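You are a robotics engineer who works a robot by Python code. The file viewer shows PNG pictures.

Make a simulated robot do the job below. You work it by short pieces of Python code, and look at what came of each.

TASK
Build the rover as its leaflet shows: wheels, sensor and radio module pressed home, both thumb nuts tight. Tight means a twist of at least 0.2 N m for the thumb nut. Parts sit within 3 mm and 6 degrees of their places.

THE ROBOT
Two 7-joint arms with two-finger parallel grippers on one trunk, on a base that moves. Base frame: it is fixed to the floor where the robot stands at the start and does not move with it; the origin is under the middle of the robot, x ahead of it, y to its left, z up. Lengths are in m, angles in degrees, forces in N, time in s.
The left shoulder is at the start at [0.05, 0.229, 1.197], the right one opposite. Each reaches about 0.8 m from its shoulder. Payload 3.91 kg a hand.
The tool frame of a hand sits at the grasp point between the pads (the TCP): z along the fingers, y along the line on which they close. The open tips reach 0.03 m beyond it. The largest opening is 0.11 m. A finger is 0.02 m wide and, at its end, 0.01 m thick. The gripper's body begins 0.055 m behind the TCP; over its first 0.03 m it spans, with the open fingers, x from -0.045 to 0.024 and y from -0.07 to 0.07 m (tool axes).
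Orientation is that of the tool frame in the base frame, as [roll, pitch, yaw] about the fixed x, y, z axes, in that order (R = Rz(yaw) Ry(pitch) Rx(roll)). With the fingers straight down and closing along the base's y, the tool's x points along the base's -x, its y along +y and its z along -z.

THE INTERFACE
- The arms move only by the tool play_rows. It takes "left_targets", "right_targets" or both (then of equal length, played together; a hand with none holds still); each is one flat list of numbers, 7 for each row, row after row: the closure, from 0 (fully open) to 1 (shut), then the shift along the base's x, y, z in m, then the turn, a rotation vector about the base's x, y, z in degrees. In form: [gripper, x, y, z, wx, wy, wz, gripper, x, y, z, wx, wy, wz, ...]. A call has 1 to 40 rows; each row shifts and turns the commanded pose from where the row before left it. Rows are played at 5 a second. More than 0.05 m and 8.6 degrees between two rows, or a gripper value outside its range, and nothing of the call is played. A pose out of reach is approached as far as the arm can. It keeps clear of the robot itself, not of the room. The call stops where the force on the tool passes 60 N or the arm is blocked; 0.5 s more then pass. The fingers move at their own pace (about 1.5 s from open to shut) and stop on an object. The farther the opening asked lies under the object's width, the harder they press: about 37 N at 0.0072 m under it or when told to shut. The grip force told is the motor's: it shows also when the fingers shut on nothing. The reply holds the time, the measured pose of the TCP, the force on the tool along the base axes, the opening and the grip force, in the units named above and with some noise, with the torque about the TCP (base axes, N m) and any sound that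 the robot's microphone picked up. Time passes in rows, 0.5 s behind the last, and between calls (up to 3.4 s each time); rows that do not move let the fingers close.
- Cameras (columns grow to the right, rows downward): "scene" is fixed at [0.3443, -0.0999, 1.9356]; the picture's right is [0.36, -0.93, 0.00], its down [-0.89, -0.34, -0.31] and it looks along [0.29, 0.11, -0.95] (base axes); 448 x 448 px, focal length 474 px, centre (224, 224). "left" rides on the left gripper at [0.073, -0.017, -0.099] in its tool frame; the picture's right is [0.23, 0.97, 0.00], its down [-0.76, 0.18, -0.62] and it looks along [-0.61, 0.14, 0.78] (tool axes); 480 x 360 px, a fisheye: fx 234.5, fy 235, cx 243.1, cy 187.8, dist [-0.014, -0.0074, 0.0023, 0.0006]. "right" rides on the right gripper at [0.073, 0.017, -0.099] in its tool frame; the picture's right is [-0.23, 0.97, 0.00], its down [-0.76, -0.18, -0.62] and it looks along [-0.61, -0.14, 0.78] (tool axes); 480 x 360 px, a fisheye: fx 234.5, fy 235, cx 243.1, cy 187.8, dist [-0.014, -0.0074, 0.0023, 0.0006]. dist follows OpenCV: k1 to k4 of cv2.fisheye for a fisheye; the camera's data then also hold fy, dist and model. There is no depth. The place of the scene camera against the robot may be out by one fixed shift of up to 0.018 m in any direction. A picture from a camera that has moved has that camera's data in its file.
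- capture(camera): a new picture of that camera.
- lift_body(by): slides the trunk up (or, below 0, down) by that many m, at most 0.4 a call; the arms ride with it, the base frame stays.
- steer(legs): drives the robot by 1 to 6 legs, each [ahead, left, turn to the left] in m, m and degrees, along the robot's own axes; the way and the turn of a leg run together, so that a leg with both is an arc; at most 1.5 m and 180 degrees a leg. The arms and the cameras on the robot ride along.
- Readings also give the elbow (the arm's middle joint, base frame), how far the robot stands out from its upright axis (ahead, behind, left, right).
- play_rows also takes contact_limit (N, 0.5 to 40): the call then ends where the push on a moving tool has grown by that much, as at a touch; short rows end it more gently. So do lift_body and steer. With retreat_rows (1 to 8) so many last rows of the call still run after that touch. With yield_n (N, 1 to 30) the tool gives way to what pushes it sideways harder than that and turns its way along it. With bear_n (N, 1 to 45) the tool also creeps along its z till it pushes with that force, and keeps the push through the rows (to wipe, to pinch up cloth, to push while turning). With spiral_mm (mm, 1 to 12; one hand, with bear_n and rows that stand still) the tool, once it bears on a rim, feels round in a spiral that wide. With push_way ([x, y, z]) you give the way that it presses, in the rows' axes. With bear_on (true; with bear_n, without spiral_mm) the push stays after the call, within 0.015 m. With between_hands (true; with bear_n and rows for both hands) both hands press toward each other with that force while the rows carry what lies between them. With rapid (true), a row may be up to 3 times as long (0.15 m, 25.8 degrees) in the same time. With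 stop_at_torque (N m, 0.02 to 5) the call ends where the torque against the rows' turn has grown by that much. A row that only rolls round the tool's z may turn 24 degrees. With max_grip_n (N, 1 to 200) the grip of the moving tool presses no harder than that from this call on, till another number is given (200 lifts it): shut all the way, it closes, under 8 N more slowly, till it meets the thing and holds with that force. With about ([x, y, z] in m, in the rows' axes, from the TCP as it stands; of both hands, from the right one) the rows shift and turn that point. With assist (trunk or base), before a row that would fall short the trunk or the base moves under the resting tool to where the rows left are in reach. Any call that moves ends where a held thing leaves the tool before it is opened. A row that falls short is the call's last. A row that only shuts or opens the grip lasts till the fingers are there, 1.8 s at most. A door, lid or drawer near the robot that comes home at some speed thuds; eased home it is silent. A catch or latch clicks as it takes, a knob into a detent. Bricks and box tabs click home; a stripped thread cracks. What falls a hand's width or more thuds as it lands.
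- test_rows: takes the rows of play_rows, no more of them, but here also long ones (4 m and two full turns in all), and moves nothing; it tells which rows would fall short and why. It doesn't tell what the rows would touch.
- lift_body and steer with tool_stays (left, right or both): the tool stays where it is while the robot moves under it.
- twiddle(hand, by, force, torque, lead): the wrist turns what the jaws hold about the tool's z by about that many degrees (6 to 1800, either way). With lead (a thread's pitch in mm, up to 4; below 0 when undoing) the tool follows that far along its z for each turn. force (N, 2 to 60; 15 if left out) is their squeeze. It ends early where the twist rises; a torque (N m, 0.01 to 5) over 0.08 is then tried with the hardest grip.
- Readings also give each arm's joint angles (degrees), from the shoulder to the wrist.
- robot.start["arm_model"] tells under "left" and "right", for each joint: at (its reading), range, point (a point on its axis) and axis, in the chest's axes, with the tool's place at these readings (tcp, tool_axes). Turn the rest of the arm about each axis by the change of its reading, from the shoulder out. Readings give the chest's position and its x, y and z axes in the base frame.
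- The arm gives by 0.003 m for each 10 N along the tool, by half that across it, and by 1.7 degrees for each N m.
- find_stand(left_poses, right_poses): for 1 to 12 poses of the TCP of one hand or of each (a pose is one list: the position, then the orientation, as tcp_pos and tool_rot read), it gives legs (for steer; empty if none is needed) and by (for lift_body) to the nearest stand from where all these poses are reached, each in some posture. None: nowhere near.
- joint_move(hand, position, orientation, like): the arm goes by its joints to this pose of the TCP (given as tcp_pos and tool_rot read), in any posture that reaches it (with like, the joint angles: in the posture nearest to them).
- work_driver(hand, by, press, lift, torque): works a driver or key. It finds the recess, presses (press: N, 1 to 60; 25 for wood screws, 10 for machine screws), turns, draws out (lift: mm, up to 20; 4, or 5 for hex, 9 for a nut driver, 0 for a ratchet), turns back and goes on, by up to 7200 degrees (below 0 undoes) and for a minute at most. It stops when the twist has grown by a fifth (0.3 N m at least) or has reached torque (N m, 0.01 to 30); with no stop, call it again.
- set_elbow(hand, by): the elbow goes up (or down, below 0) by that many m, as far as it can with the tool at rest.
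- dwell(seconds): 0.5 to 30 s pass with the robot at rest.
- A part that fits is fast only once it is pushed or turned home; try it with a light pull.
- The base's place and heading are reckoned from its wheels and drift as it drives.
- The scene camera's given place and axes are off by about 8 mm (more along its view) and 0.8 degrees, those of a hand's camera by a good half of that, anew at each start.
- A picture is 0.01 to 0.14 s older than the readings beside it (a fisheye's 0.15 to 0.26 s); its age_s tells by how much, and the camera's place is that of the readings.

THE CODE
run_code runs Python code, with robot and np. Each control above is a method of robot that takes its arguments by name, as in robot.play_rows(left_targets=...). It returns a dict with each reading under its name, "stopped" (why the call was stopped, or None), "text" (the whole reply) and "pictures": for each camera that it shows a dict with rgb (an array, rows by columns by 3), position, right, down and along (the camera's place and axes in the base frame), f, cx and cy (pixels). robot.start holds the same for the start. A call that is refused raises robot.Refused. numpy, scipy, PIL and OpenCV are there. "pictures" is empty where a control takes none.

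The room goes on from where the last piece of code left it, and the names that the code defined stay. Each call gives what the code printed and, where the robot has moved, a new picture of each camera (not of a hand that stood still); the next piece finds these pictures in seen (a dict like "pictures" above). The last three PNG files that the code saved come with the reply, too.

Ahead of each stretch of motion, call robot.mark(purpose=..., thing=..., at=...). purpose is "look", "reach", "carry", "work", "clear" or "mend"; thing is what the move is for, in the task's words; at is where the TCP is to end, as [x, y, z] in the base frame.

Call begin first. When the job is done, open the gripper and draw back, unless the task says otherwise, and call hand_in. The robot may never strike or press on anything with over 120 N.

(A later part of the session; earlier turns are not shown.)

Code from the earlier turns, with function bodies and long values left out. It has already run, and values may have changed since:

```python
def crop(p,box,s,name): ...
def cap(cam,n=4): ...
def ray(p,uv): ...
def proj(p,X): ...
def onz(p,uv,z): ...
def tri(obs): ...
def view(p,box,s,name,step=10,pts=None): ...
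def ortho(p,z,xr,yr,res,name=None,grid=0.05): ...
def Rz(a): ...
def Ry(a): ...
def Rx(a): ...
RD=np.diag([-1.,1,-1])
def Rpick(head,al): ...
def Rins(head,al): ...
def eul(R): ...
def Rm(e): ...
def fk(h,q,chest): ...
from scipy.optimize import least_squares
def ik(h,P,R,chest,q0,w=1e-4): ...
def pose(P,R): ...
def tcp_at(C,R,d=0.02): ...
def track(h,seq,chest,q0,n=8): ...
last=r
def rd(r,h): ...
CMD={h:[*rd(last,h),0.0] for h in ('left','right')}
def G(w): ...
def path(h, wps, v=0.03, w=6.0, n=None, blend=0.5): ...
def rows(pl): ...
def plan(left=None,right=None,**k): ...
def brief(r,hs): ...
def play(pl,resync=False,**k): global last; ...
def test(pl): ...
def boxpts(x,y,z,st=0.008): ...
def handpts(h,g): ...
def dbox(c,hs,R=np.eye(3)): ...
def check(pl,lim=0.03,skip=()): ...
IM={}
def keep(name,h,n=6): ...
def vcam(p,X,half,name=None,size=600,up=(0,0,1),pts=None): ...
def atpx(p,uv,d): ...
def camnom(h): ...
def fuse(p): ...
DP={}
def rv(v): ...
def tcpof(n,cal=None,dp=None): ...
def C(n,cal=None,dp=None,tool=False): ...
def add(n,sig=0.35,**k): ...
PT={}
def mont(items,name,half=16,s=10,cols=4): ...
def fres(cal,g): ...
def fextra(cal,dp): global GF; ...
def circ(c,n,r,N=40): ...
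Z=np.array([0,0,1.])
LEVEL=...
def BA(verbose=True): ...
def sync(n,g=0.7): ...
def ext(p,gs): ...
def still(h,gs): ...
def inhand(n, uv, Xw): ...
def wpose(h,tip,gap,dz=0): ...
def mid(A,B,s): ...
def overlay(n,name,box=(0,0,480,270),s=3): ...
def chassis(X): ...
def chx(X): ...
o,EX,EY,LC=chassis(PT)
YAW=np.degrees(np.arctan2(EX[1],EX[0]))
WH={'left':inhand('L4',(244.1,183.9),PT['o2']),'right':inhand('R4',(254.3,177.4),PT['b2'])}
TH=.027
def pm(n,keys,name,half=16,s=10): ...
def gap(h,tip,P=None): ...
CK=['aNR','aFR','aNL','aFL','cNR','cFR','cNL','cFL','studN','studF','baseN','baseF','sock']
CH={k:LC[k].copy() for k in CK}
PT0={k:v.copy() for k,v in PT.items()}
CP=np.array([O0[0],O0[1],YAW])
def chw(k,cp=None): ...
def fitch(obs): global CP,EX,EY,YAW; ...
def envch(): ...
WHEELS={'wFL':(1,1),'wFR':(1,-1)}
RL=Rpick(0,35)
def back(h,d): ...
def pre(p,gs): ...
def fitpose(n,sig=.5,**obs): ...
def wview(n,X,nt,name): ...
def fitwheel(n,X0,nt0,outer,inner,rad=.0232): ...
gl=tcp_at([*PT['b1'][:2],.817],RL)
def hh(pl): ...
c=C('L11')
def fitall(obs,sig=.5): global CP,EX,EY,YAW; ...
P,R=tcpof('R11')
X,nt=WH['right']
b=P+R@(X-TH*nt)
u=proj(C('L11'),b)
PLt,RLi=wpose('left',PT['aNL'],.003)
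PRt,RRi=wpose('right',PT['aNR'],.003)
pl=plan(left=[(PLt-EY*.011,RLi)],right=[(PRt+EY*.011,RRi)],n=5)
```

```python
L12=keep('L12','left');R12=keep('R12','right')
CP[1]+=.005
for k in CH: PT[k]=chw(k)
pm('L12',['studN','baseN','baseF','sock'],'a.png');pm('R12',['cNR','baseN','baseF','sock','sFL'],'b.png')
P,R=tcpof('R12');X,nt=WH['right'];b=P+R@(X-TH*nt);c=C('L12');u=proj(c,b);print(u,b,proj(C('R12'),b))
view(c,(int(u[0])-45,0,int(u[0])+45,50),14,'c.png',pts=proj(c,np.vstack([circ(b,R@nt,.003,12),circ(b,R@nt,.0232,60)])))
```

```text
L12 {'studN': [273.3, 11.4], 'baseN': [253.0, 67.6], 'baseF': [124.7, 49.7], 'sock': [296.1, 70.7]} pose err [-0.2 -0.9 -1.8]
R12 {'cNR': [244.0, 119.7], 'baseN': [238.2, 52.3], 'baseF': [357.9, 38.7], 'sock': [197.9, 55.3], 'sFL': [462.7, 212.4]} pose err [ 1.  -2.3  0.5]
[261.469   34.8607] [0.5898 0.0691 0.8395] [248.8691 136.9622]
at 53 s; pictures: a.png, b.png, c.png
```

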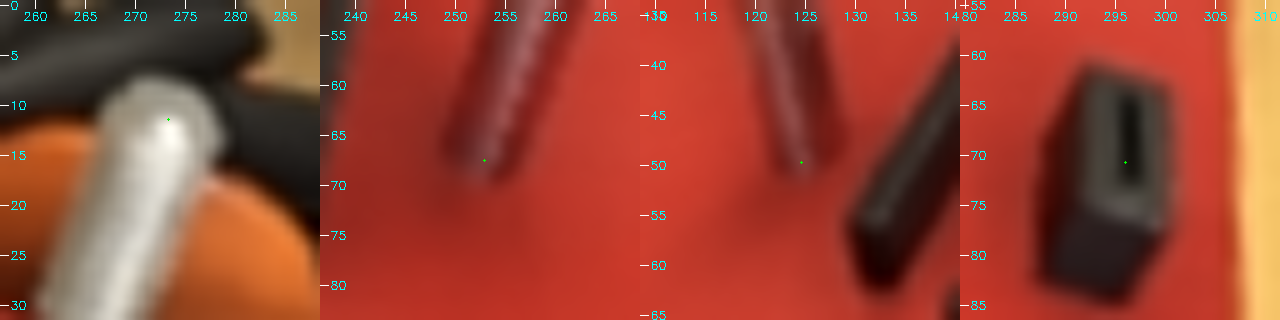

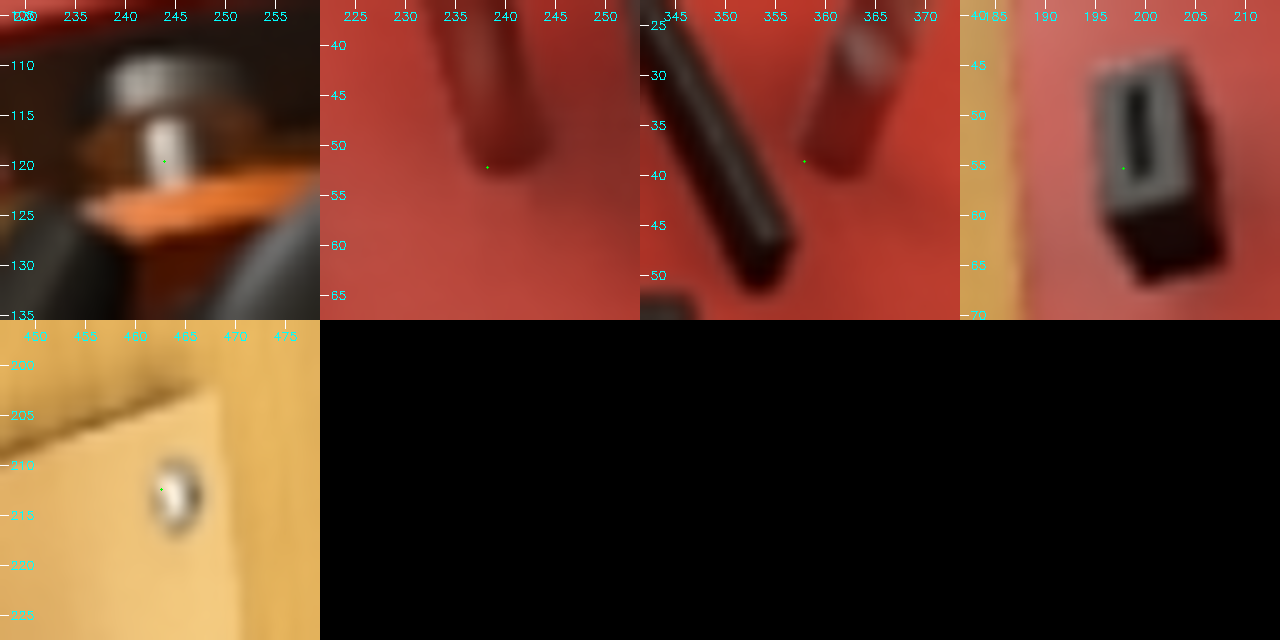

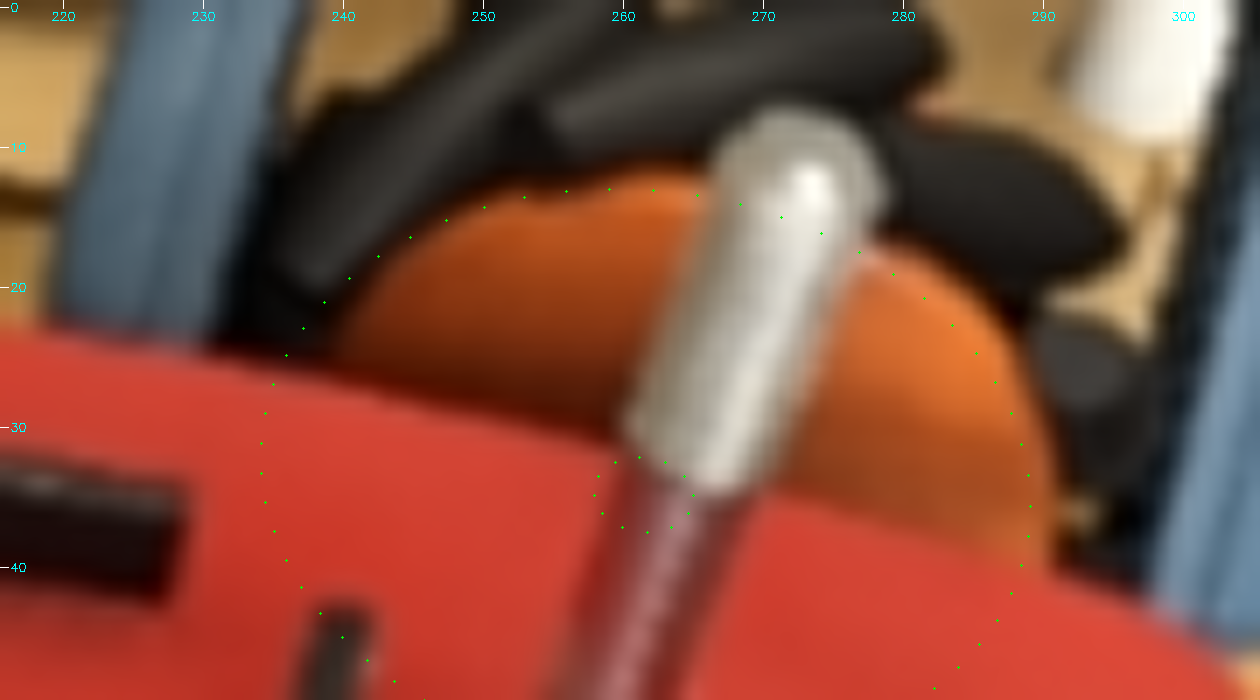

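```python
robot.mark(purpose='work',thing='wheel',at=(CMD['right'][0]+EY*.011).tolist())
r=play({'right':still('right',[1]*6)},resync=True,bear_n=16,spiral_mm=3,push_way=EY.tolist());brief(r,['left'])
CP[1]-=.005
for k in CH: PT[k]=chw(k)
gap('left',PT['aNL']);gap('right',PT['aNR'])
```

```text
t 56.7 stopped: stopped in row 6 (right hand): it sank and bears again, or is held from two sides; the commanded pose is now the measured one chest [0.2527, 0.1838, 1.1971]
right [0.5907, 0.0582, 0.854] [179.7, -44.8, 87.6] F [-0.2, -0.9, -0.8] T [-0.04, 0.0, 0.02] open 0.0586 36.0 q [44.2, 62.3, -79.2, 117.6, -89.1, 37.4, -49.8] elb [0.4207, -0.3104, 1.0837]
  > left_mean force: [0.11, 5.2, -0.75]
  > right_mean force: [-0.31, -5.72, -1.76]
  > right joints allow a turn about the tool's z of: [220.0, -120.0]
  > the right tool went since the first touch: [0.0011, 0.0058, -0.0003]
  > heard: snap
  > stopped in row 6 (right hand): it sank and bears again, or is held from two sides; the commanded pose is now the measured one
t 56.7 stopped: stopped in row 6 (right hand): it sank and bears again, or is held from two sides; the commanded pose is now the measured one chest [0.2527, 0.1838, 1.1971]
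left [0.598, 0.2136, 0.8506] [179.9, -54.9, -93.0] F [0.0, 1.2, -0.6] T [-0.03, 0.0, -0.03] open 0.0574 37.0 q [38.4, 44.8, -72.9, 108.9, 92.4, -39.3, 125.1] elb [0.4506, 0.6208, 1.0183]
  > left_mean force: [0.11, 5.2, -0.75]
  > right_mean force: [-0.31, -5.72, -1.76]
  > right joints allow a turn about the tool's z of: [220.0, -120.0]
  > the right tool went since the first touch: [0.0011, 0.0058, -0.0003]
  > heard: snap
  > stopped in row 6 (right hand): it sank and bears again, or is held from two sides; the commanded pose is now the measured one
bore rel tip (along chassis, outward, up) mm [ 2.5 -1.7 -1.9]
bore rel tip (along chassis, outward, up) mm [  2.4 -24.2  -1.8]
at 57 s; pictures: scene, right, left
```

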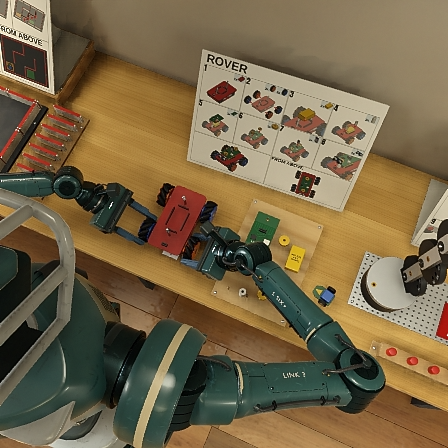

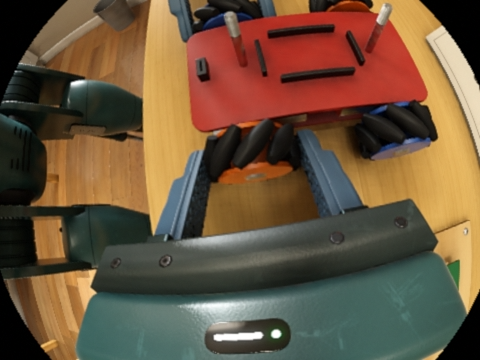

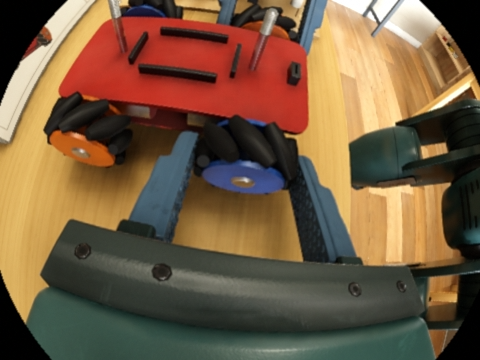

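```python
CMD['left'][0]=rd(last,'left')[0];CMD['left'][1]=rd(last,'left')[1]
sh=-EY*.0115-EX*.002
pl=plan(left=[(CMD['left'][0]+sh-EY*.011,None)],right=[(CMD['right'][0]+sh+EY*.011,None)],n=5);pl={h:ext(p,[1]*2) for h,p in pl.items()}
robot.mark(purpose='work',thing='wheels',at=(CMD['left'][0]+sh).tolist())
r=play(pl);gap('left',PT['aNL']);gap('right',PT['aNR'])
f=(r['left_mean force'][1]-r['right_mean force'][1])/2;d=float(np.clip((f+4)*.00045,0,.016));print(f,d)
pl=plan(left=[(CMD['left'][0]+EY*d,None)],right=[(CMD['right'][0]-EY*d,None)],n=5);pl={h:ext(p,[1]*2) for h,p in pl.items()}
r=play(pl);gap('left',PT['aNL']);gap('right',PT['aNR'])
```

```text
t 58.1 stopped: None chest [0.2525, 0.1841, 1.1971]
left [0.5968, 0.2031, 0.8523] [179.9, -54.0, -92.8] F [0.9, 27.0, 3.4] T [0.03, 0.04, -0.15] open 0.0574 36.9 q [39.1, 43.1, -73.7, 109.0, 88.7, -39.5, 129.2] elb [0.4549, 0.611, 1.0158]
right [0.5893, 0.0478, 0.8545] [179.4, -44.1, 87.8] F [0.7, -23.5, 2.5] T [-0.14, -0.04, 0.14] open 0.0586 37.0 q [44.2, 63.8, -79.0, 118.0, -88.7, 37.9, -50.6] elb [0.4167, -0.3135, 1.0848]
  > left_mean force: [1.7, 27.88, 3.84]
  > right_mean force: [0.46, -24.58, 2.36]
  > left joints allow a turn about the tool's z of: [300.0, -40.0]
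  > right joints allow a turn about the tool's z of: [220.0, -120.0]
  err mm [ 1.8 11.9  1.7] deg [ 0.9  -0.05  0.2 ]
  err mm [  0.6 -10.    0.5] deg [-0.71 -0.19 -0.01]
bore rel tip (along chassis, outward, up) mm [  1.8 -12.   -0.7]
bore rel tip (along chassis, outward, up) mm [  1.5 -13.6  -1.7]
26.229999999999997 0.013603499999999998
t 59.6 stopped: None chest [0.2526, 0.1836, 1.1971]
left [0.5944, 0.1999, 0.8511] [180.0, -54.4, -92.8] F [0.0, -5.7, -2.6] T [0.33, -0.03, 0.04] open 0.0574 36.8 q [38.7, 43.3, -73.6, 109.3, 88.9, -39.1, 128.9] elb [0.4539, 0.6128, 1.0129]
right [0.5877, 0.0474, 0.8535] [179.2, -44.9, 87.8] F [-0.3, 5.0, 0.3] T [-0.2, -0.12, -0.1] open 0.0585 36.6 q [43.5, 64.3, -78.8, 118.1, -87.4, 37.1, -52.3] elb [0.412, -0.3139, 1.0902]
  > left_mean force: [0.25, -5.79, -3.21]
  > right_mean force: [-0.56, 4.69, 0.86]
  > left joints allow a turn about the tool's z of: [300.0, -40.0]
  > right joints allow a turn about the tool's z of: [220.0, -120.0]
  err mm [-1.2 -4.9  0.5] deg [ 0.5  -0.08  0.28]
  err mm [-0.4  3.2 -0.5] deg [ 0.09 -0.36 -0.15]
bore rel tip (along chassis, outward, up) mm [ -0.4 -15.4  -1.7]
bore rel tip (along chassis, outward, up) mm [  0.1 -13.3  -2.2]
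at 60 s; pictures: scene, right, left
```

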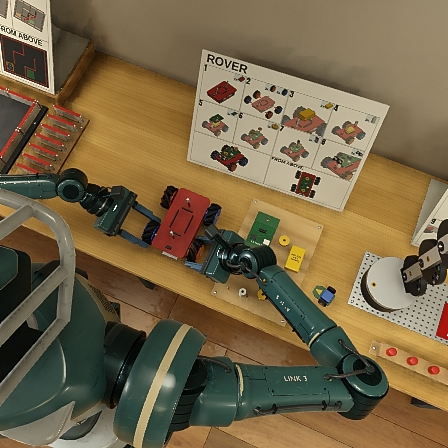

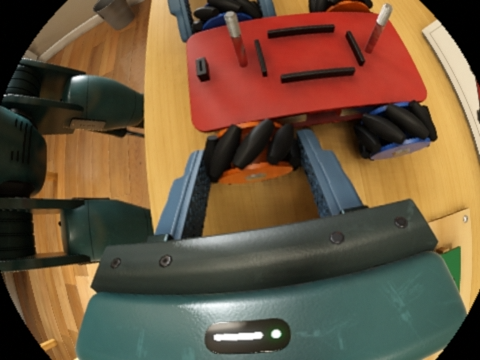

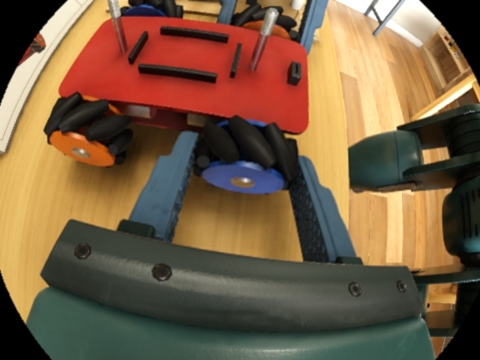

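```python
for z in(.82,.825): print([onz(C('R1'),u,z) for u in[(280.3,144.3),(298.3,141.3),(300.7,168.8),(284,171.3)]],onz(C('L1'),(35.3,80.3),z),onz(C('L1'),(37.3,103.3),z))
BAT=np.mean([onz(C('R1'),u,.822) for u in[(280.3,144.3),(298.3,141.3),(300.7,168.8),(284,171.3)]],0);print(BAT)
WHEELS.update(wNL=(-1,1),wNR=(-1,-1));envch()
RV=Rz(-2.3)@RD
Ar=CMD['right'][1]
p1=plan(left=[(CMD['left'][0]-EY*.0032-Z*.0008,Rx(.4)@CMD['left'][1])],right=[(CMD['right'][0]+EY*.0025,None)],n=2)
p1['right']=(p1['right'][0],p1['right'][1],np.array([1,1,G(.078)]))
sv={h:list(CMD[h]) for h in CMD}
for h in CMD: CMD[h]=[p1[h][0][-1],p1[h][1][-1],p1[h][2][-1]]
tb=np.r_[BAT[:2],.885]
p2=plan(right=[(back('right',.05),Ar),([.63,-.09,.92],mid(Ar,RV,.6),G(.06)),(tb+[0,0,.012],RV,G(.052)),(tb,RV)],w=7);p2['right']=pre(p2['right'],[G(.078)]*2)
check(p2,.02)
CMD.update(sv)
def cat(a,b): return tuple(np.r_[x,y[1:]] for x,y in zip(a,b))
pl={'right':cat(p1['right'],p2['right']),'left':ext(p1['left'],[1]*(len(p2['right'][0])-1))}
robot.mark(purpose='reach',thing='battery',at=tb.tolist())
play(pl);R13=keep('R13','right');L13=keep('L13','left');overlay('R13','a.png');pm('L13',['studN','baseN','baseF','sock'],'b.png')
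```

```text
[array([ 0.6355, -0.1809,  0.82  ]), array([ 0.6356, -0.148 ,  0.82  ]), array([ 0.6959, -0.1486,  0.82  ]), array([ 0.695 , -0.1814,  0.82  ])] [ 0.6343 -0.1524  0.82  ] [ 0.6937 -0.1534  0.82  ]
[array([ 0.6327, -0.1812,  0.825 ]), array([ 0.6328, -0.1487,  0.825 ]), array([ 0.6923, -0.1493,  0.825 ]), array([ 0.6914, -0.1817,  0.825 ])] [ 0.6327 -0.1468  0.825 ] [ 0.6914 -0.1478  0.825 ]
[ 0.6642 -0.1649  0.822 ]
right 22 rows; q [  61.   69.  -77.  106. -104.   79. -140.] e 0.0 elbow [ 0.4189 -0.3272  1.1374] {'finger-chassis': (0.0051, 0), 'finger-wFR': (0.0144, 2), 'finger-wNR': (0.008, 0), 'finger-tray': (0.018, 22)}
t 64.8 stopped: None chest [0.2533, 0.1849, 1.1977]
right [0.6631, -0.1631, 0.8841] [-180.0, -0.2, 177.7] F [0.3, 0.3, 0.7] T [0.0, -0.03, 0.0] open 0.0526 0.0 q [59.9, 69.0, -76.4, 106.0, -104.1, 79.1, -140.4] elb [0.4135, -0.3283, 1.1355]
left [0.5946, 0.2002, 0.8513] [180.0, -54.4, -92.8] F [-0.7, 1.6, -0.4] T [0.06, 0.02, -0.02] open 0.0574 36.9 q [38.6, 43.1, -73.6, 109.1, 88.9, -39.0, 128.8] elb [0.4539, 0.6128, 1.0129]
  > left joints allow a turn about the tool's z of: [300.0, -40.0]
  > right joints allow a turn about the tool's z of: [310.0, -30.0]
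  err mm [-1.1  1.8 -0.9] deg [ 0.01  0.2  -0.  ]
  err mm [-0.9 -1.4  1.5] deg [ 0.1  -0.08  0.28]
R13 {'aFR': (471.6, 127.9), 'sFR': (243.3, 214.9), 'n2': (302.4, 154.8), 'hF': (361.1, 176.0), 'dot': (55.9, 205.3), 'pFL': (134.1, 216.6), 'sFL': (389.6, 187.5), 'hN': (364.6, 86.4), 'lBR': (225.4, 249.2), 'cFR': (478.1, 127.3)}
L13 {'studN': [271.0, 11.2], 'baseN': [251.3, 68.0], 'baseF': [121.8, 51.1], 'sock': [295.0, 70.9]} pose err [-1.7 -1.8  0.5]
at 65 s; pictures: scene, right, a.png, b.png
```

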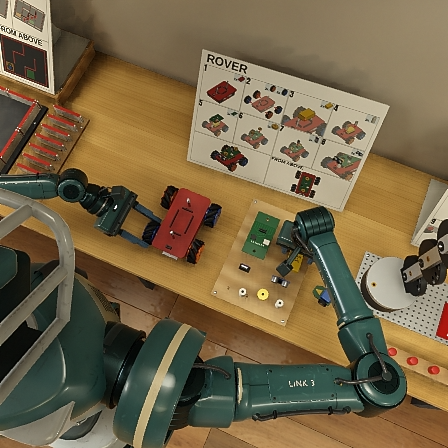

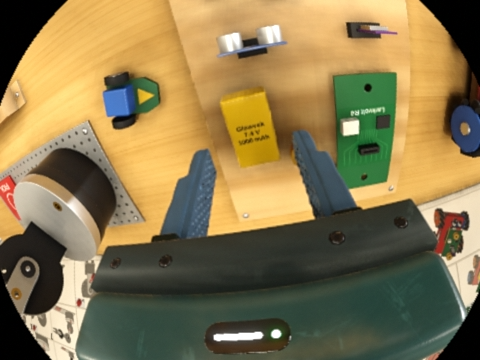

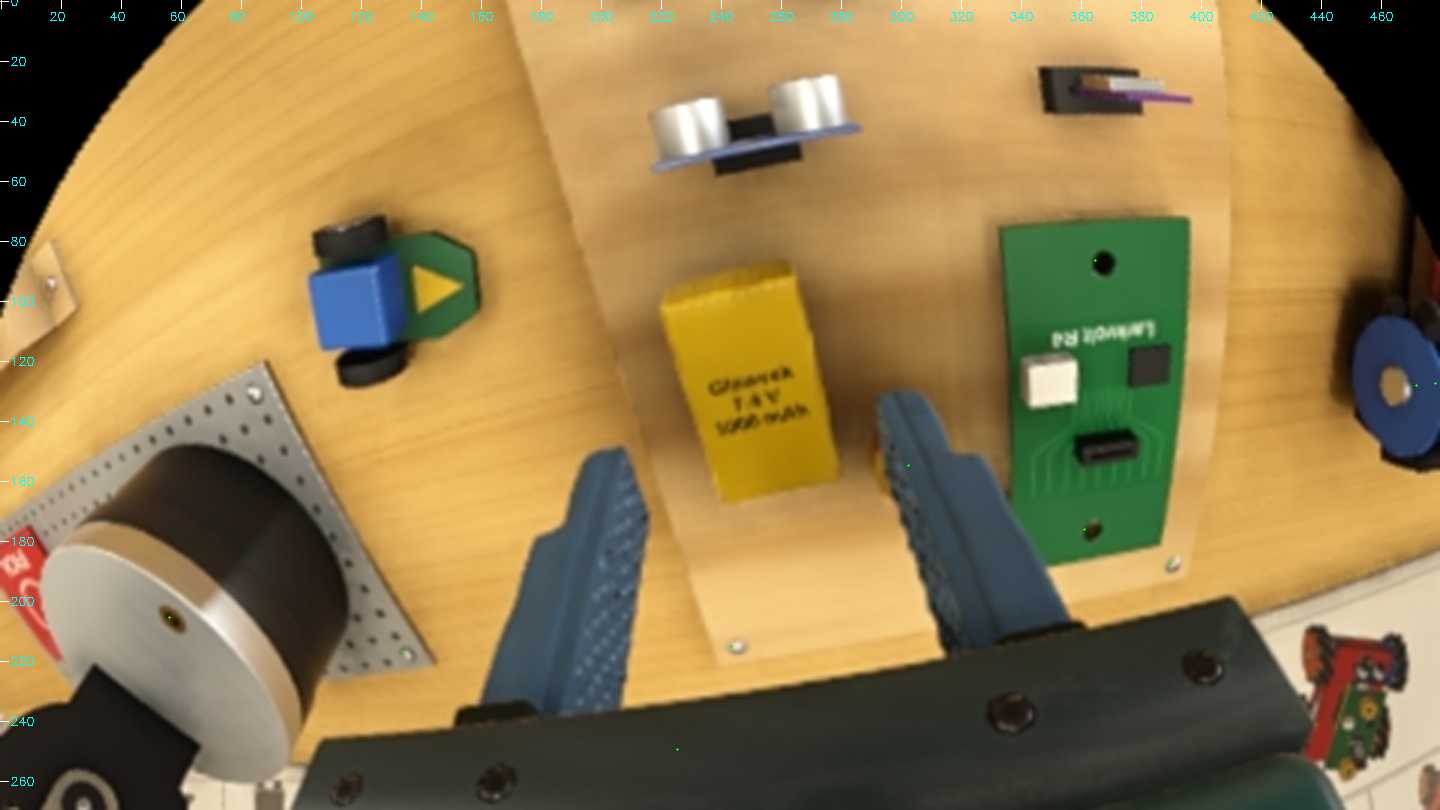

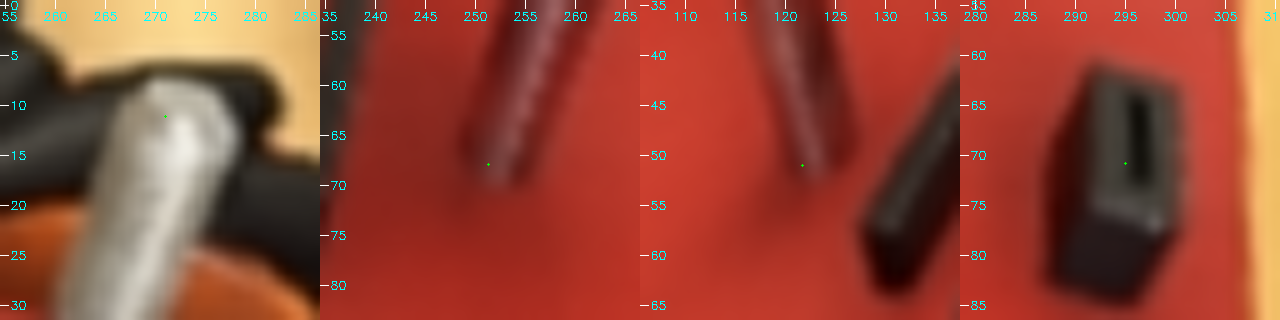

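```python
view(R13,(205,10,305,175),7,'a.png');view(R13,(320,10,420,200),7,'b.png');view(L13,(110,10,270,100),8,'c.png')
```

```text
at 65 s; pictures: a.png, b.png, c.png
```

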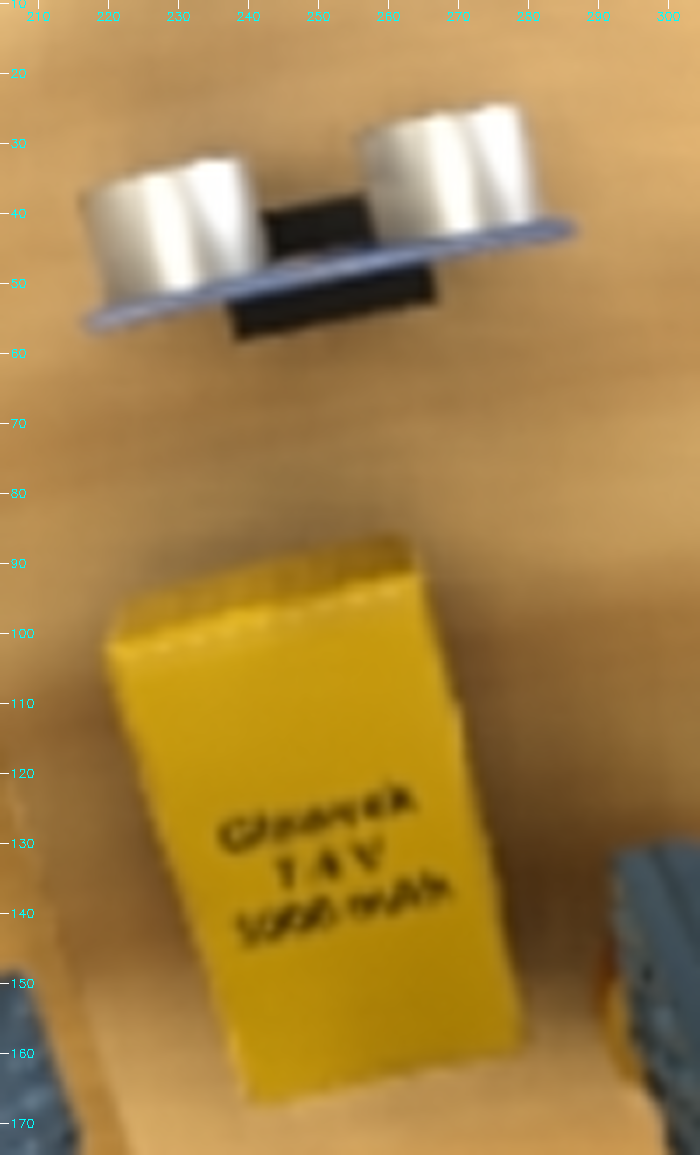

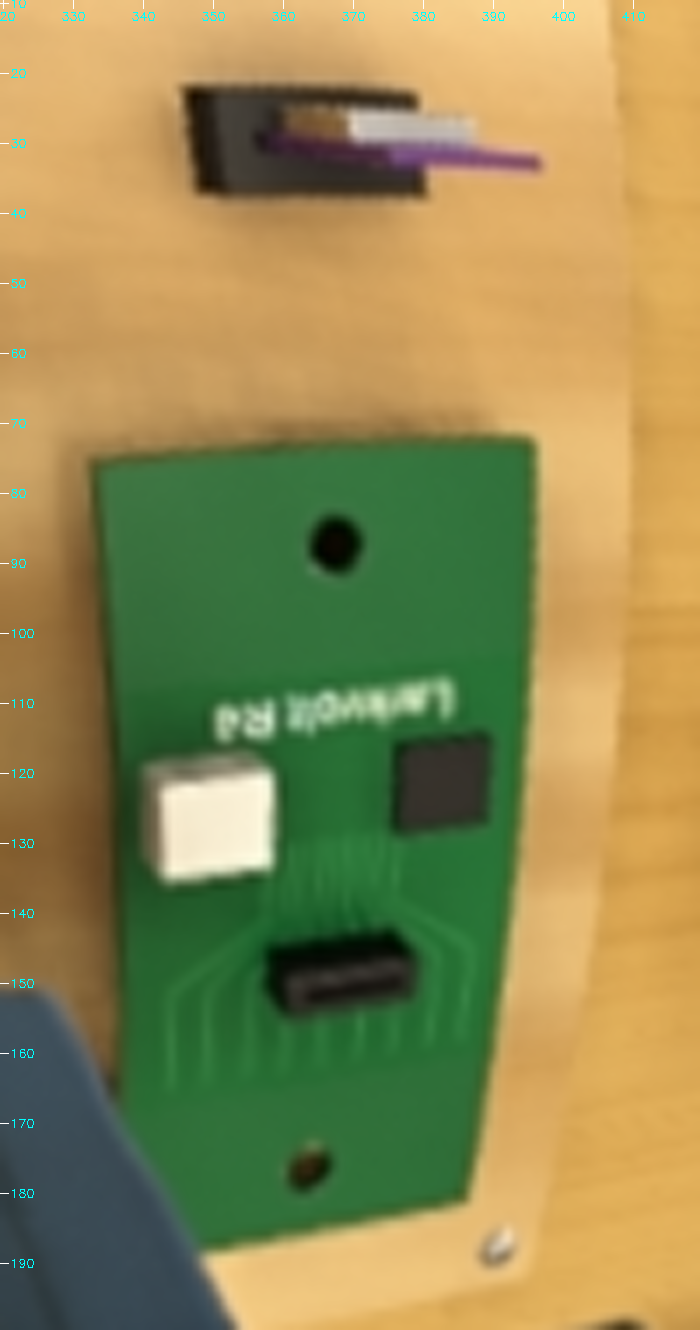

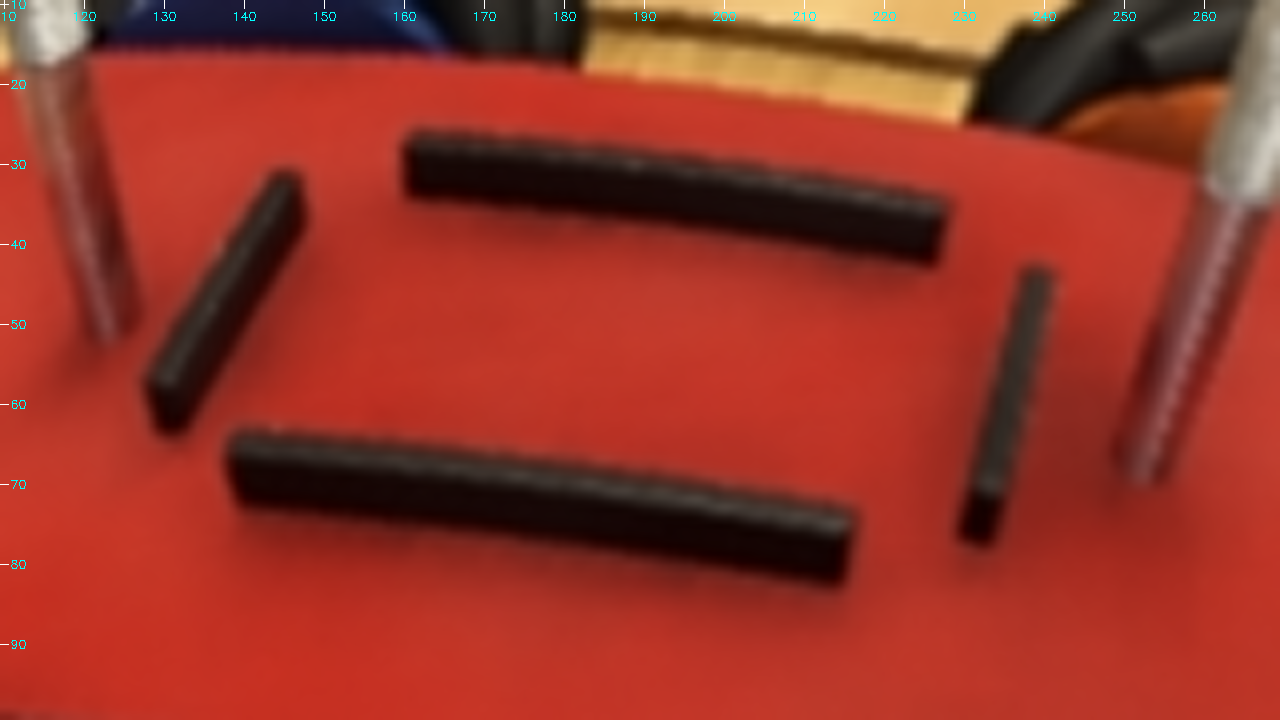

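```python
add('R13',sig=.45,sFR=(245.3,215),sFL=(390.6,187.8),hN=(367.4,87.3),hF=(363.6,176.3),dot=(57.3,205.7),pFL=(135.6,217.7),bNR=(219.3,102.5,.6),bNL=(264.8,91.5,.6),bFL=(279.5,159.3,.6),bFR=(240.2,167.6,.6),
 kNR=(332.6,75),kNL=(396,72),kFL=(386,181),bs=(369.7,150.3),seR=(216.7,56,.6),seL=(286.5,42.2,.6),raR=(375.3,32,.6),raL=(396.8,32.8,.6))
add('R1',sig=.5,bNR=(280,144.3),bNL=(298.5,141.3),bFL=(301,168.9),bFR=(283.8,171.6),kNR=(326.2,134.9),kFR=(325,184),kFL=(350.3,180.3),seR=(283.2,129.3),seL=(310,125.8),raR=(344,121.3),raL=(353.5,120.9))
add('L1',sig=.5,bNL=(35.3,80.3),bFL=(37.3,103.3),kNR=(51,79.3),kNL=(69.3,79.5),kFL=(71.3,125.8),kFR=(54,123.3),bs=(58.3,108.2,.8),raR=(52,67.2,.7),seR=(26.5,68.3,.8))
add('S0',bs=(262,230,.5))
LEVEL+=[['bNR','bNL','bFL','bFR'],['seR','seL'],['raR','raL']];LEVEL[6]=['hN','hF','kNR','kNL','kFL','kFR']
def BA2(v):
    for k in CK: PT[k]=PT0[k].copy()
    BA(v)
    for k in CK: PT0[k]=PT[k].copy()
    for k in CH: PT[k]=chw(k)
BA2(['bNR','bNL','bFL','bFR','seR','seL','raR','raL','hN','hF','kNR','kNL','kFL','kFR','bs','sFR','n1','n2','spL','spR','baseN'])
B=np.array([PT[k] for k in('bNR','bNL','bFL','bFR')]);BAT=B.mean(0);ax=(B[2]+B[3]-B[0]-B[1])/2;ay=(B[1]+B[2]-B[0]-B[3])/2
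BY=np.degrees(np.arctan2(ax[1],ax[0]));print(BAT,np.linalg.norm(ax),np.linalg.norm(ay),BY,np.degrees(np.arctan2(-ay[0],ay[1])))
print('bottom edge',[proj(C('R13'),np.r_[(B[0]+B[1])[:2]/2,z]) for z in(.803,.805,.807)],'seen (242,90)')
fitall({'L13':dict(studN=(272,11.5),baseN=(252.6,66.8),baseF=(123.3,49.3),sock=(296.4,68.4))})
c=C('L13');loc=lambda X:(X-[CP[0],CP[1],0])@Rz(CP[2])
for u in[(160.5,34),(226.3,42.7),(139.3,72.5),(214.7,82.8),(132.7,64),(147.7,37.5),(229.6,77.3)]: print('rail foot',loc(onz(c,u,.8534)))
for z in(.858,.86): print(z,[loc(onz(c,u,z)) for u in[(216.3,76),(216.8,73),(130.3,58.5),(231.5,70.5)]])
```

```text
sFR [ 0.7657 -0.1963  0.8058] [0.7 0.5 0.7] {'R1': 0.3, 'L1': 0.1, 'S0': 0.0, 'R2': 0.1, 'R13': 0.2}
spR [ 0.5464 -0.1648  0.8348] [0.7 0.6 1.1] {'R1': 0.1, 'S0': 0.0, 'L0': 0.2}
spL [ 0.54   -0.0754  0.8347] [0.6 0.6 1.1] {'R1': 0.0, 'L1': 0.2, 'S0': 0.2}
n1 [ 0.5548 -0.1212  0.8176] [0.7 0.6 1.1] {'R1': 0.1, 'L1': 0.2, 'S0': 0.2}
n2 [ 0.6984 -0.1256  0.8177] [0.8 0.6 1.1] {'R1': 0.2, 'L1': 0.2, 'S0': 0.1}
hF [ 0.7338 -0.0695  0.8196] [0.7 0.5 0.8] {'R1': 0.2, 'L1': 0.4, 'S0': 0.1, 'R13': 0.3}
hN [ 0.6458 -0.0661  0.8195] [0.6 0.6 0.8] {'L1': 0.1, 'S0': 0.2, 'R13': 0.1}
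baseN [0.5968 0.1215 0.8535] [0.5 0.4 0.6] {'L5': 0.2, 'R5': 0.3}
bNR [ 0.6338 -0.181   0.8243] [0.7 0.6 1.3] {'R13': 0.2, 'R1': 0.3}
bNL [ 0.6341 -0.1475  0.8243] [0.7 0.6 1.3] {'R13': 0.3, 'R1': 0.3, 'L1': 0.3}
bFL [ 0.6927 -0.1481  0.8243] [1.  0.6 1.3] {'R13': 0.0, 'R1': 0.3, 'L1': 0.3}
bFR [ 0.6926 -0.1815  0.8243] [1.  0.6 1.3] {'R13': 0.1, 'R1': 0.1}
kNR [ 0.6324 -0.0947  0.8195] [0.6 0.5 0.8] {'R13': 0.1, 'R1': 0.2, 'L1': 0.4}
kNL [ 0.6348 -0.0367  0.8195] [0.6 0.7 0.8] {'R13': 0.2, 'L1': 0.7}
kFL [ 0.7467 -0.0413  0.8195] [0.9 0.7 0.8] {'R13': 0.1, 'R1': 0.2, 'L1': 0.5}
bs [ 0.6994 -0.0683  0.8279] [1.1 0.8 1.6] {'R13': 0.1, 'L1': 0.2, 'S0': 0.3}
seR [ 0.5999 -0.1714  0.8345] [0.7 0.6 1.8] {'R13': 0.3, 'R1': 0.7, 'L1': 0.8}
seL [ 0.6015 -0.1266  0.8345] [0.7 0.6 1.8] {'R13': 0.2, 'R1': 0.3}
raR [ 0.5994 -0.0674  0.8429] [0.6 0.8 1.3] {'R13': 0.3, 'R1': 0.6, 'L1': 0.2}
raL [ 0.6    -0.0496  0.8429] [0.7 1.  1.3] {'R13': 0.3, 'R1': 0.5}
kFR [ 0.7447 -0.0989  0.8195] [1.1 1.  0.8] {'R1': 0.1, 'L1': 0.1}
left [-1.9 -0.4  8.4] [-0.08 -0.5  -0.22] sd [0.4 0.3 0.6]
right [ 2.1 -6.  -3.8] [ 0.1  -0.04 -0.48] sd [0.5 0.3 0.6]
cost 74.50745183771122
[ 0.6633 -0.1645  0.8243] 0.05870023783390328 0.03343692457321167 -0.49900947448359956 -0.35806311183189854
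bottom edge [array([241.9814,  89.3028]), array([241.9628,  89.9165]), array([241.9438,  90.543 ])] seen (242,90)
L13 [0.  0.  0.5]
chassis [ 0.6399  0.119  -2.276 ] res [ 0.4 -1.2 -0.1 -0.3  0.4  0.5 -0.6  1. ]
rail foot [ 0.0236 -0.0192  0.8534]
rail foot [-0.0238 -0.0187  0.8534]
rail foot [0.024  0.02   0.8534]
rail foot [-0.0236  0.0204  0.8534]
rail foot [0.0314 0.0131 0.8534]
rail foot [ 0.0315 -0.0143  0.8534]
rail foot [-0.0314  0.0137  0.8534]
0.858 [array([-0.0238,  0.0188,  0.858 ]), array([-0.0236,  0.0164,  0.858 ]), array([0.0325, 0.0126, 0.858 ]), array([-0.0316,  0.0121,  0.858 ])]
0.86 [array([-0.0239,  0.0206,  0.86  ]), array([-0.0238,  0.0182,  0.86  ]), array([0.0312, 0.0145, 0.86  ]), array([-0.0316,  0.014 ,  0.86  ])]
at 65 s; pictures: none, as the robot has not moved
```

```python
sync('R13',.9)
RB=Rz(-.45)@RD;g=np.r_[BAT[:2],.8437]
pl=plan(right=[(g+Z*.018,RB),(g,RB)],v=.015);pl['right']=ext(pl['right'],[1,1,1])
robot.mark(purpose='reach',thing='battery',at=g.tolist())
play(pl,max_grip_n=18);R14=keep('R14','right');pm('R14',['bNR','bNL','bFL','bFR','hN','hF','kNR','seR'],'a.png')
```

```text
sync R13 [-1.2  0.1 -0.4] [-0.04  0.17  0.01]
t 67.6 stopped: None chest [0.2534, 0.1849, 1.1976]
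right [0.6637, -0.1638, 0.8429] [179.9, 0.0, 179.6] F [0.4, 0.3, 0.3] T [0.02, 0.02, -0.01] open 0.0334 17.2 q [56.1, 66.9, -78.2, 102.5, -107.2, 73.7, -142.7] elb [0.4237, -0.3213, 1.1209]
  > left_mean force: [-0.93, 1.31, 0.05]
  > right_mean force: [-0.04, 0.2, -0.12]
  > right joints allow a turn about the tool's z of: [320.0, -30.0]
  err mm [ 0.4  0.7 -0.8] deg [ 0.1  -0.    0.05]
R14 {'bNR': [211.9, 121.2], 'bNL': [270.9, 108.9], 'bFL': [284.1, 190.5], 'bFR': [236.4, 198.7], 'hN': [394.1, 107.7], 'hF': [377.0, 206.8], 'kNR': [356.1, 91.1], 'seR': [209.0, 61.8]} pose err [ 0.9  0.4 -0.1]
at 68 s; pictures: scene, right, a.png
```

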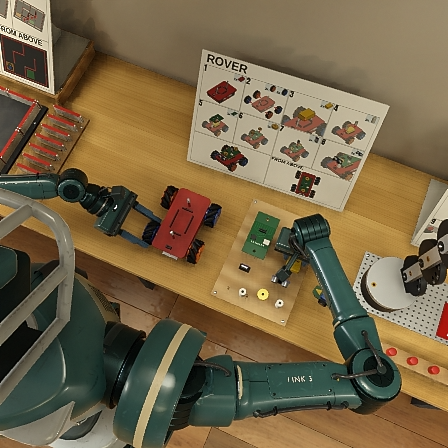

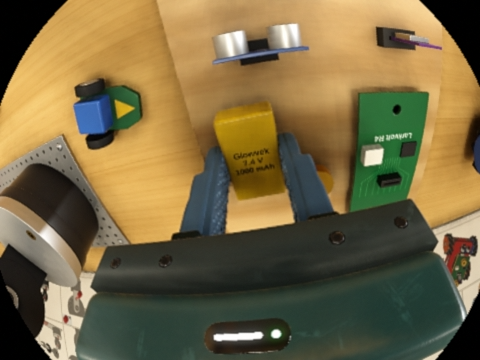

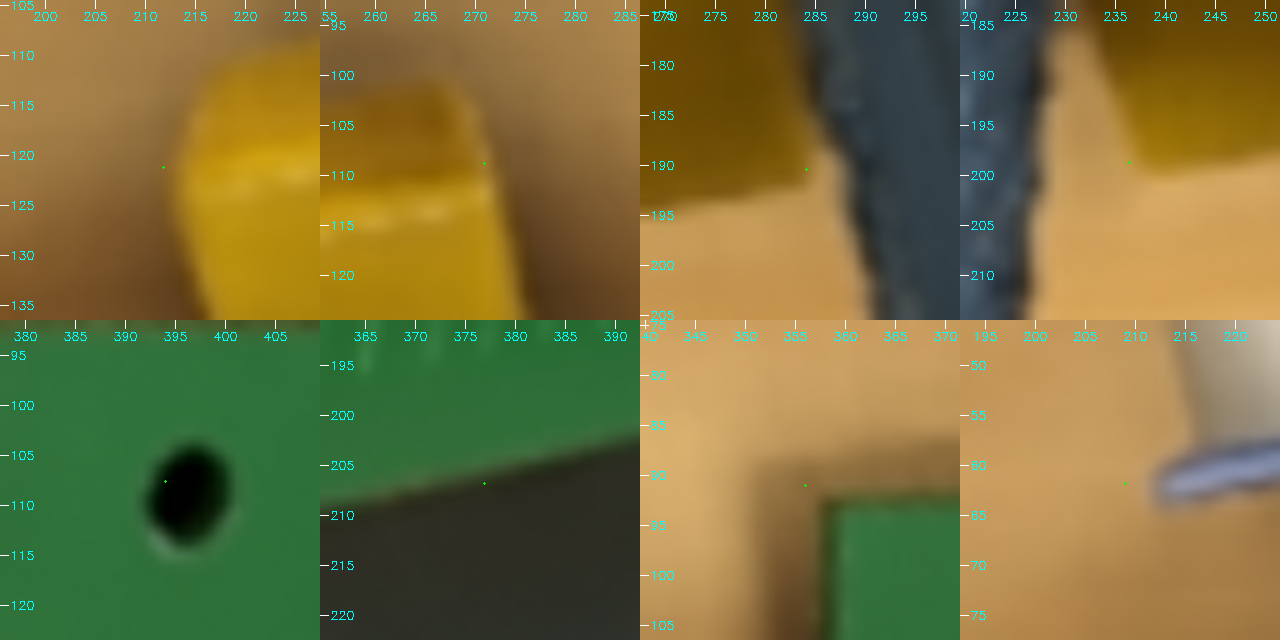

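```python
RC=Rz(YAW)@RD;seat=np.array([CP[0],CP[1],.8534+(.8437-.8045)])
pl=plan(right=[(g+Z*.05,RB),([.65,-.03,.94],RC),(seat+[0,-.01,.045],RC),(seat+Z*.016,RC,None,2)])
pl['left']=still('left',[1]*(len(pl['right'][0])-1));hh(pl);del pl['left']
robot.mark(purpose='carry',thing='battery',at=seat.tolist())
play(pl);R15=keep('R15','right');L15=keep('L15','left')
pm('R15',['studN','studF','baseN','sock'],'a.png')
def edges(c,hs,R,N=10):
    o=[]
    for a in range(3):
        for s in(-1,1):
            for t in(-1,1):
                for u in np.linspace(-1,1,N): v=np.roll([u,s,t],a);o.append(c+R@(v*hs))
    return np.array(o)
bc=CMD['right'][0]-Z*(.8437-.8144)
view(L15,(80,0,320,100),6,'b.png',pts=proj(C('L15'),edges(bc,np.array([.0295,.0168,.0099]),Rz(YAW))))
```

```text
hand-hand [0.281 0.283 0.288 0.288 0.273 0.255 0.239 0.216 0.191 0.166 0.141 0.115 0.089 0.064 0.046 0.039 0.036 0.035]
t 71.3 stopped: None chest [0.2519, 0.1836, 1.1963]
right [0.6391, 0.1189, 0.9095] [179.8, -0.1, 177.7] F [-0.2, -0.3, -1.0] T [0.01, 0.0, -0.02] open 0.0334 16.6 q [66.4, 28.0, -81.2, 109.0, -110.3, 93.9, -98.8] elb [0.5654, -0.1725, 1.0856]
  > right joints allow a turn about the tool's z of: [280.0, -70.0]
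  err mm [-0.8 -0.1  0.9] deg [ 0.2   0.09 -0.02]
R15 {'studN': [235.3, 95.6], 'studF': [265.3, 219.2], 'baseN': [237.3, 77.7], 'sock': [227.1, 41.5]} pose err [ 0.2 -0.1  0.8]
at 71 s; pictures: scene, right, a.png, b.png
```

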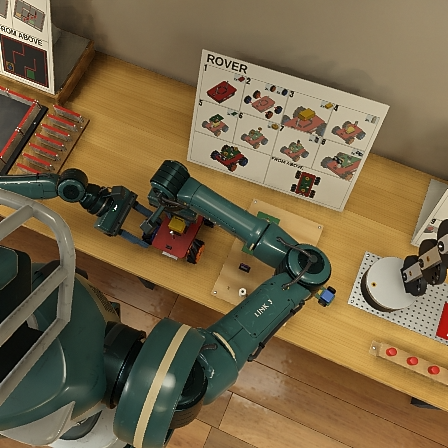

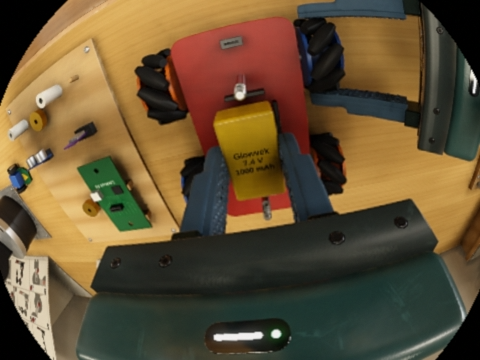

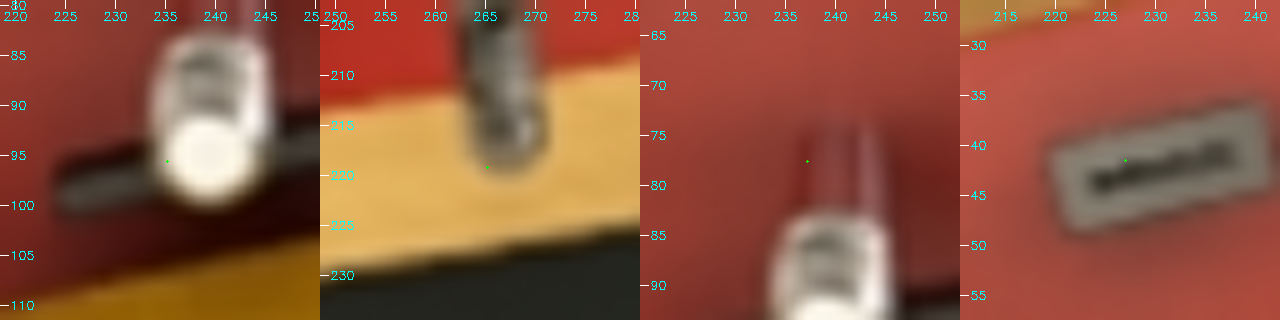

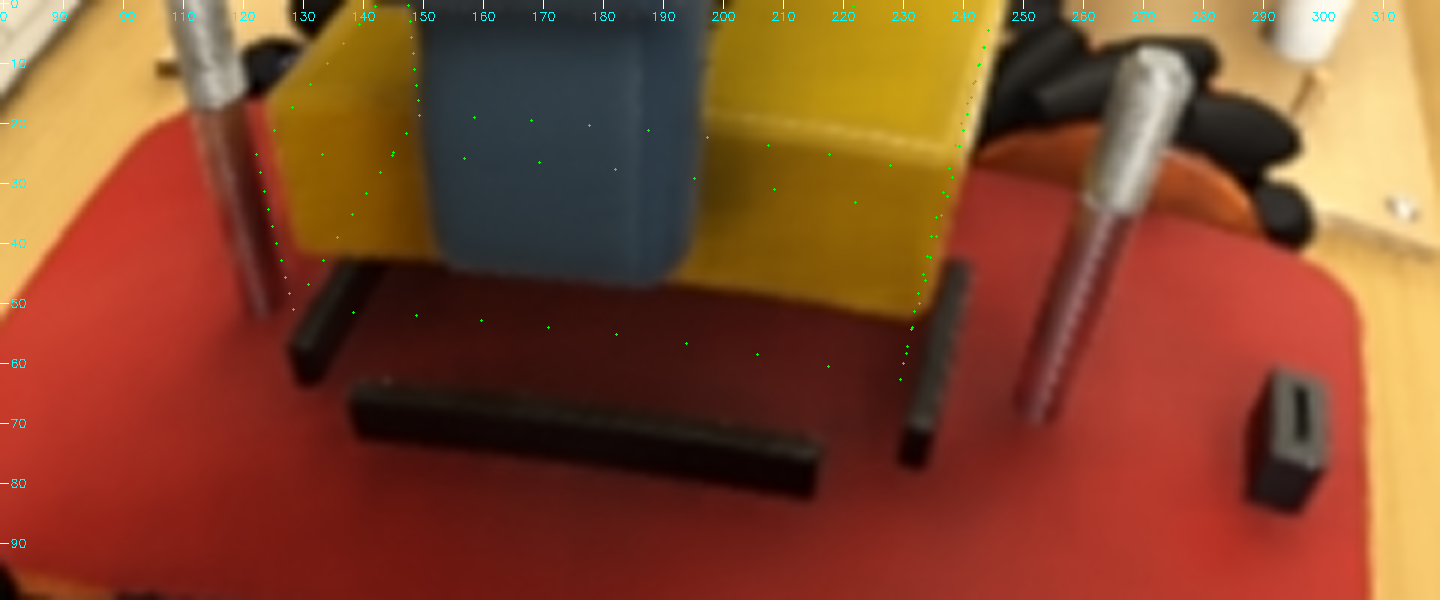

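```python
def fitpose(n,sig=.5,sp=.0015,sr=.15,**obs):
    pri=np.array([sp]*3+[np.radians(sr)]*3)
    def f(x):
        c=C(n,dp={n:x*pri});return np.r_[x,np.concatenate([(proj(c,chw(k) if k in CH else PT[k])-uv)/sig for k,uv in obs.items()])]
    s=least_squares(f,np.zeros(6));DP[n]=s.x*pri;print(n,'dp',np.round(DP[n][:3]*1e3,1),np.round(np.degrees(DP[n][3:]),2),'res',np.round(s.fun[6:]*sig,1),'vs cmd',np.round((tcpof(n)[0]-IM[n]['cmd'][0])*1e3,1))
fitpose('R15',studN=(239.3,95.2),studF=(267.2,217.2),sock=(230.7,42.3))
ct=C('R15',tool=True);P,R=tcpof('R15')
for z in(.0185,.0195,.021):
    Q=np.array([onz(ct,u,z) for u in[(213,123.3),(272.2,111.6),(284.3,192),(237.7,200.3)]]);print(z,Q.round(4).tolist(),loc(P+Q.mean(0)@R.T))
pm('R15',['sNL','hN','hF','spL','spR','n1','n2','sFR'],'a.png')
c=C('L15');DP['L15']=DP['L13'];c=C('L15')
for u in[(129.5,41),(232.5,52.7),(123.5,16),(240.5,26)]:
    o,d=ray(c,u);o=loc(o);d=d@Rz(YAW);print([(o+d*(y-o[1])/d[1]).round(4) for y in(.014,.015,.017)])
```

```text
R15 dp [-1.  -1.6  2.4] [-0.02  0.02  0.07] res [-0.1  0.1  0.3  0.2 -0.2 -0.3] vs cmd [-0.8 -1.7  3.1]
0.0185 [[0.0292, -0.0167, 0.0185], [0.0289, 0.0167, 0.0185], [-0.029, 0.0161, 0.0185], [-0.0293, -0.0165, 0.0185]] [-0.0007 -0.0017  0.8932]
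0.0195 [[0.0288, -0.0169, 0.0195], [0.0285, 0.0168, 0.0195], [-0.0299, 0.0162, 0.0195], [-0.0302, -0.0167, 0.0195]] [-0.0001 -0.0018  0.8922]
0.021 [[0.0283, -0.0172, 0.021], [0.0279, 0.0169, 0.021], [-0.0312, 0.0162, 0.021], [-0.0315, -0.0171, 0.021]] [ 0.0008 -0.0019  0.8907]
R15 {'sNL': [86.3, 49.6], 'hN': [96.8, 170.4], 'hF': [131.0, 223.0], 'spL': [41.2, 100.5], 'spR': [11.2, 135.1], 'n1': [36.4, 121.4], 'n2': [90.0, 209.7], 'sFR': [90.4, 238.9]} pose err [-0.8 -1.7  3.1]
[array([0.0289, 0.014 , 0.8755]), array([0.0283, 0.015 , 0.8764]), array([0.0271, 0.017 , 0.8782])]
[array([-0.0298,  0.014 ,  0.8753]), array([-0.0299,  0.015 ,  0.8762]), array([-0.0299,  0.017 ,  0.878 ])]
[array([0.0294, 0.014 , 0.894 ]), array([0.0287, 0.015 , 0.8947]), array([0.0275, 0.017 , 0.8961])]
[array([-0.0307,  0.014 ,  0.8943]), array([-0.0307,  0.015 ,  0.895 ]), array([-0.0307,  0.017 ,  0.8964])]
at 71 s; pictures: a.png
```

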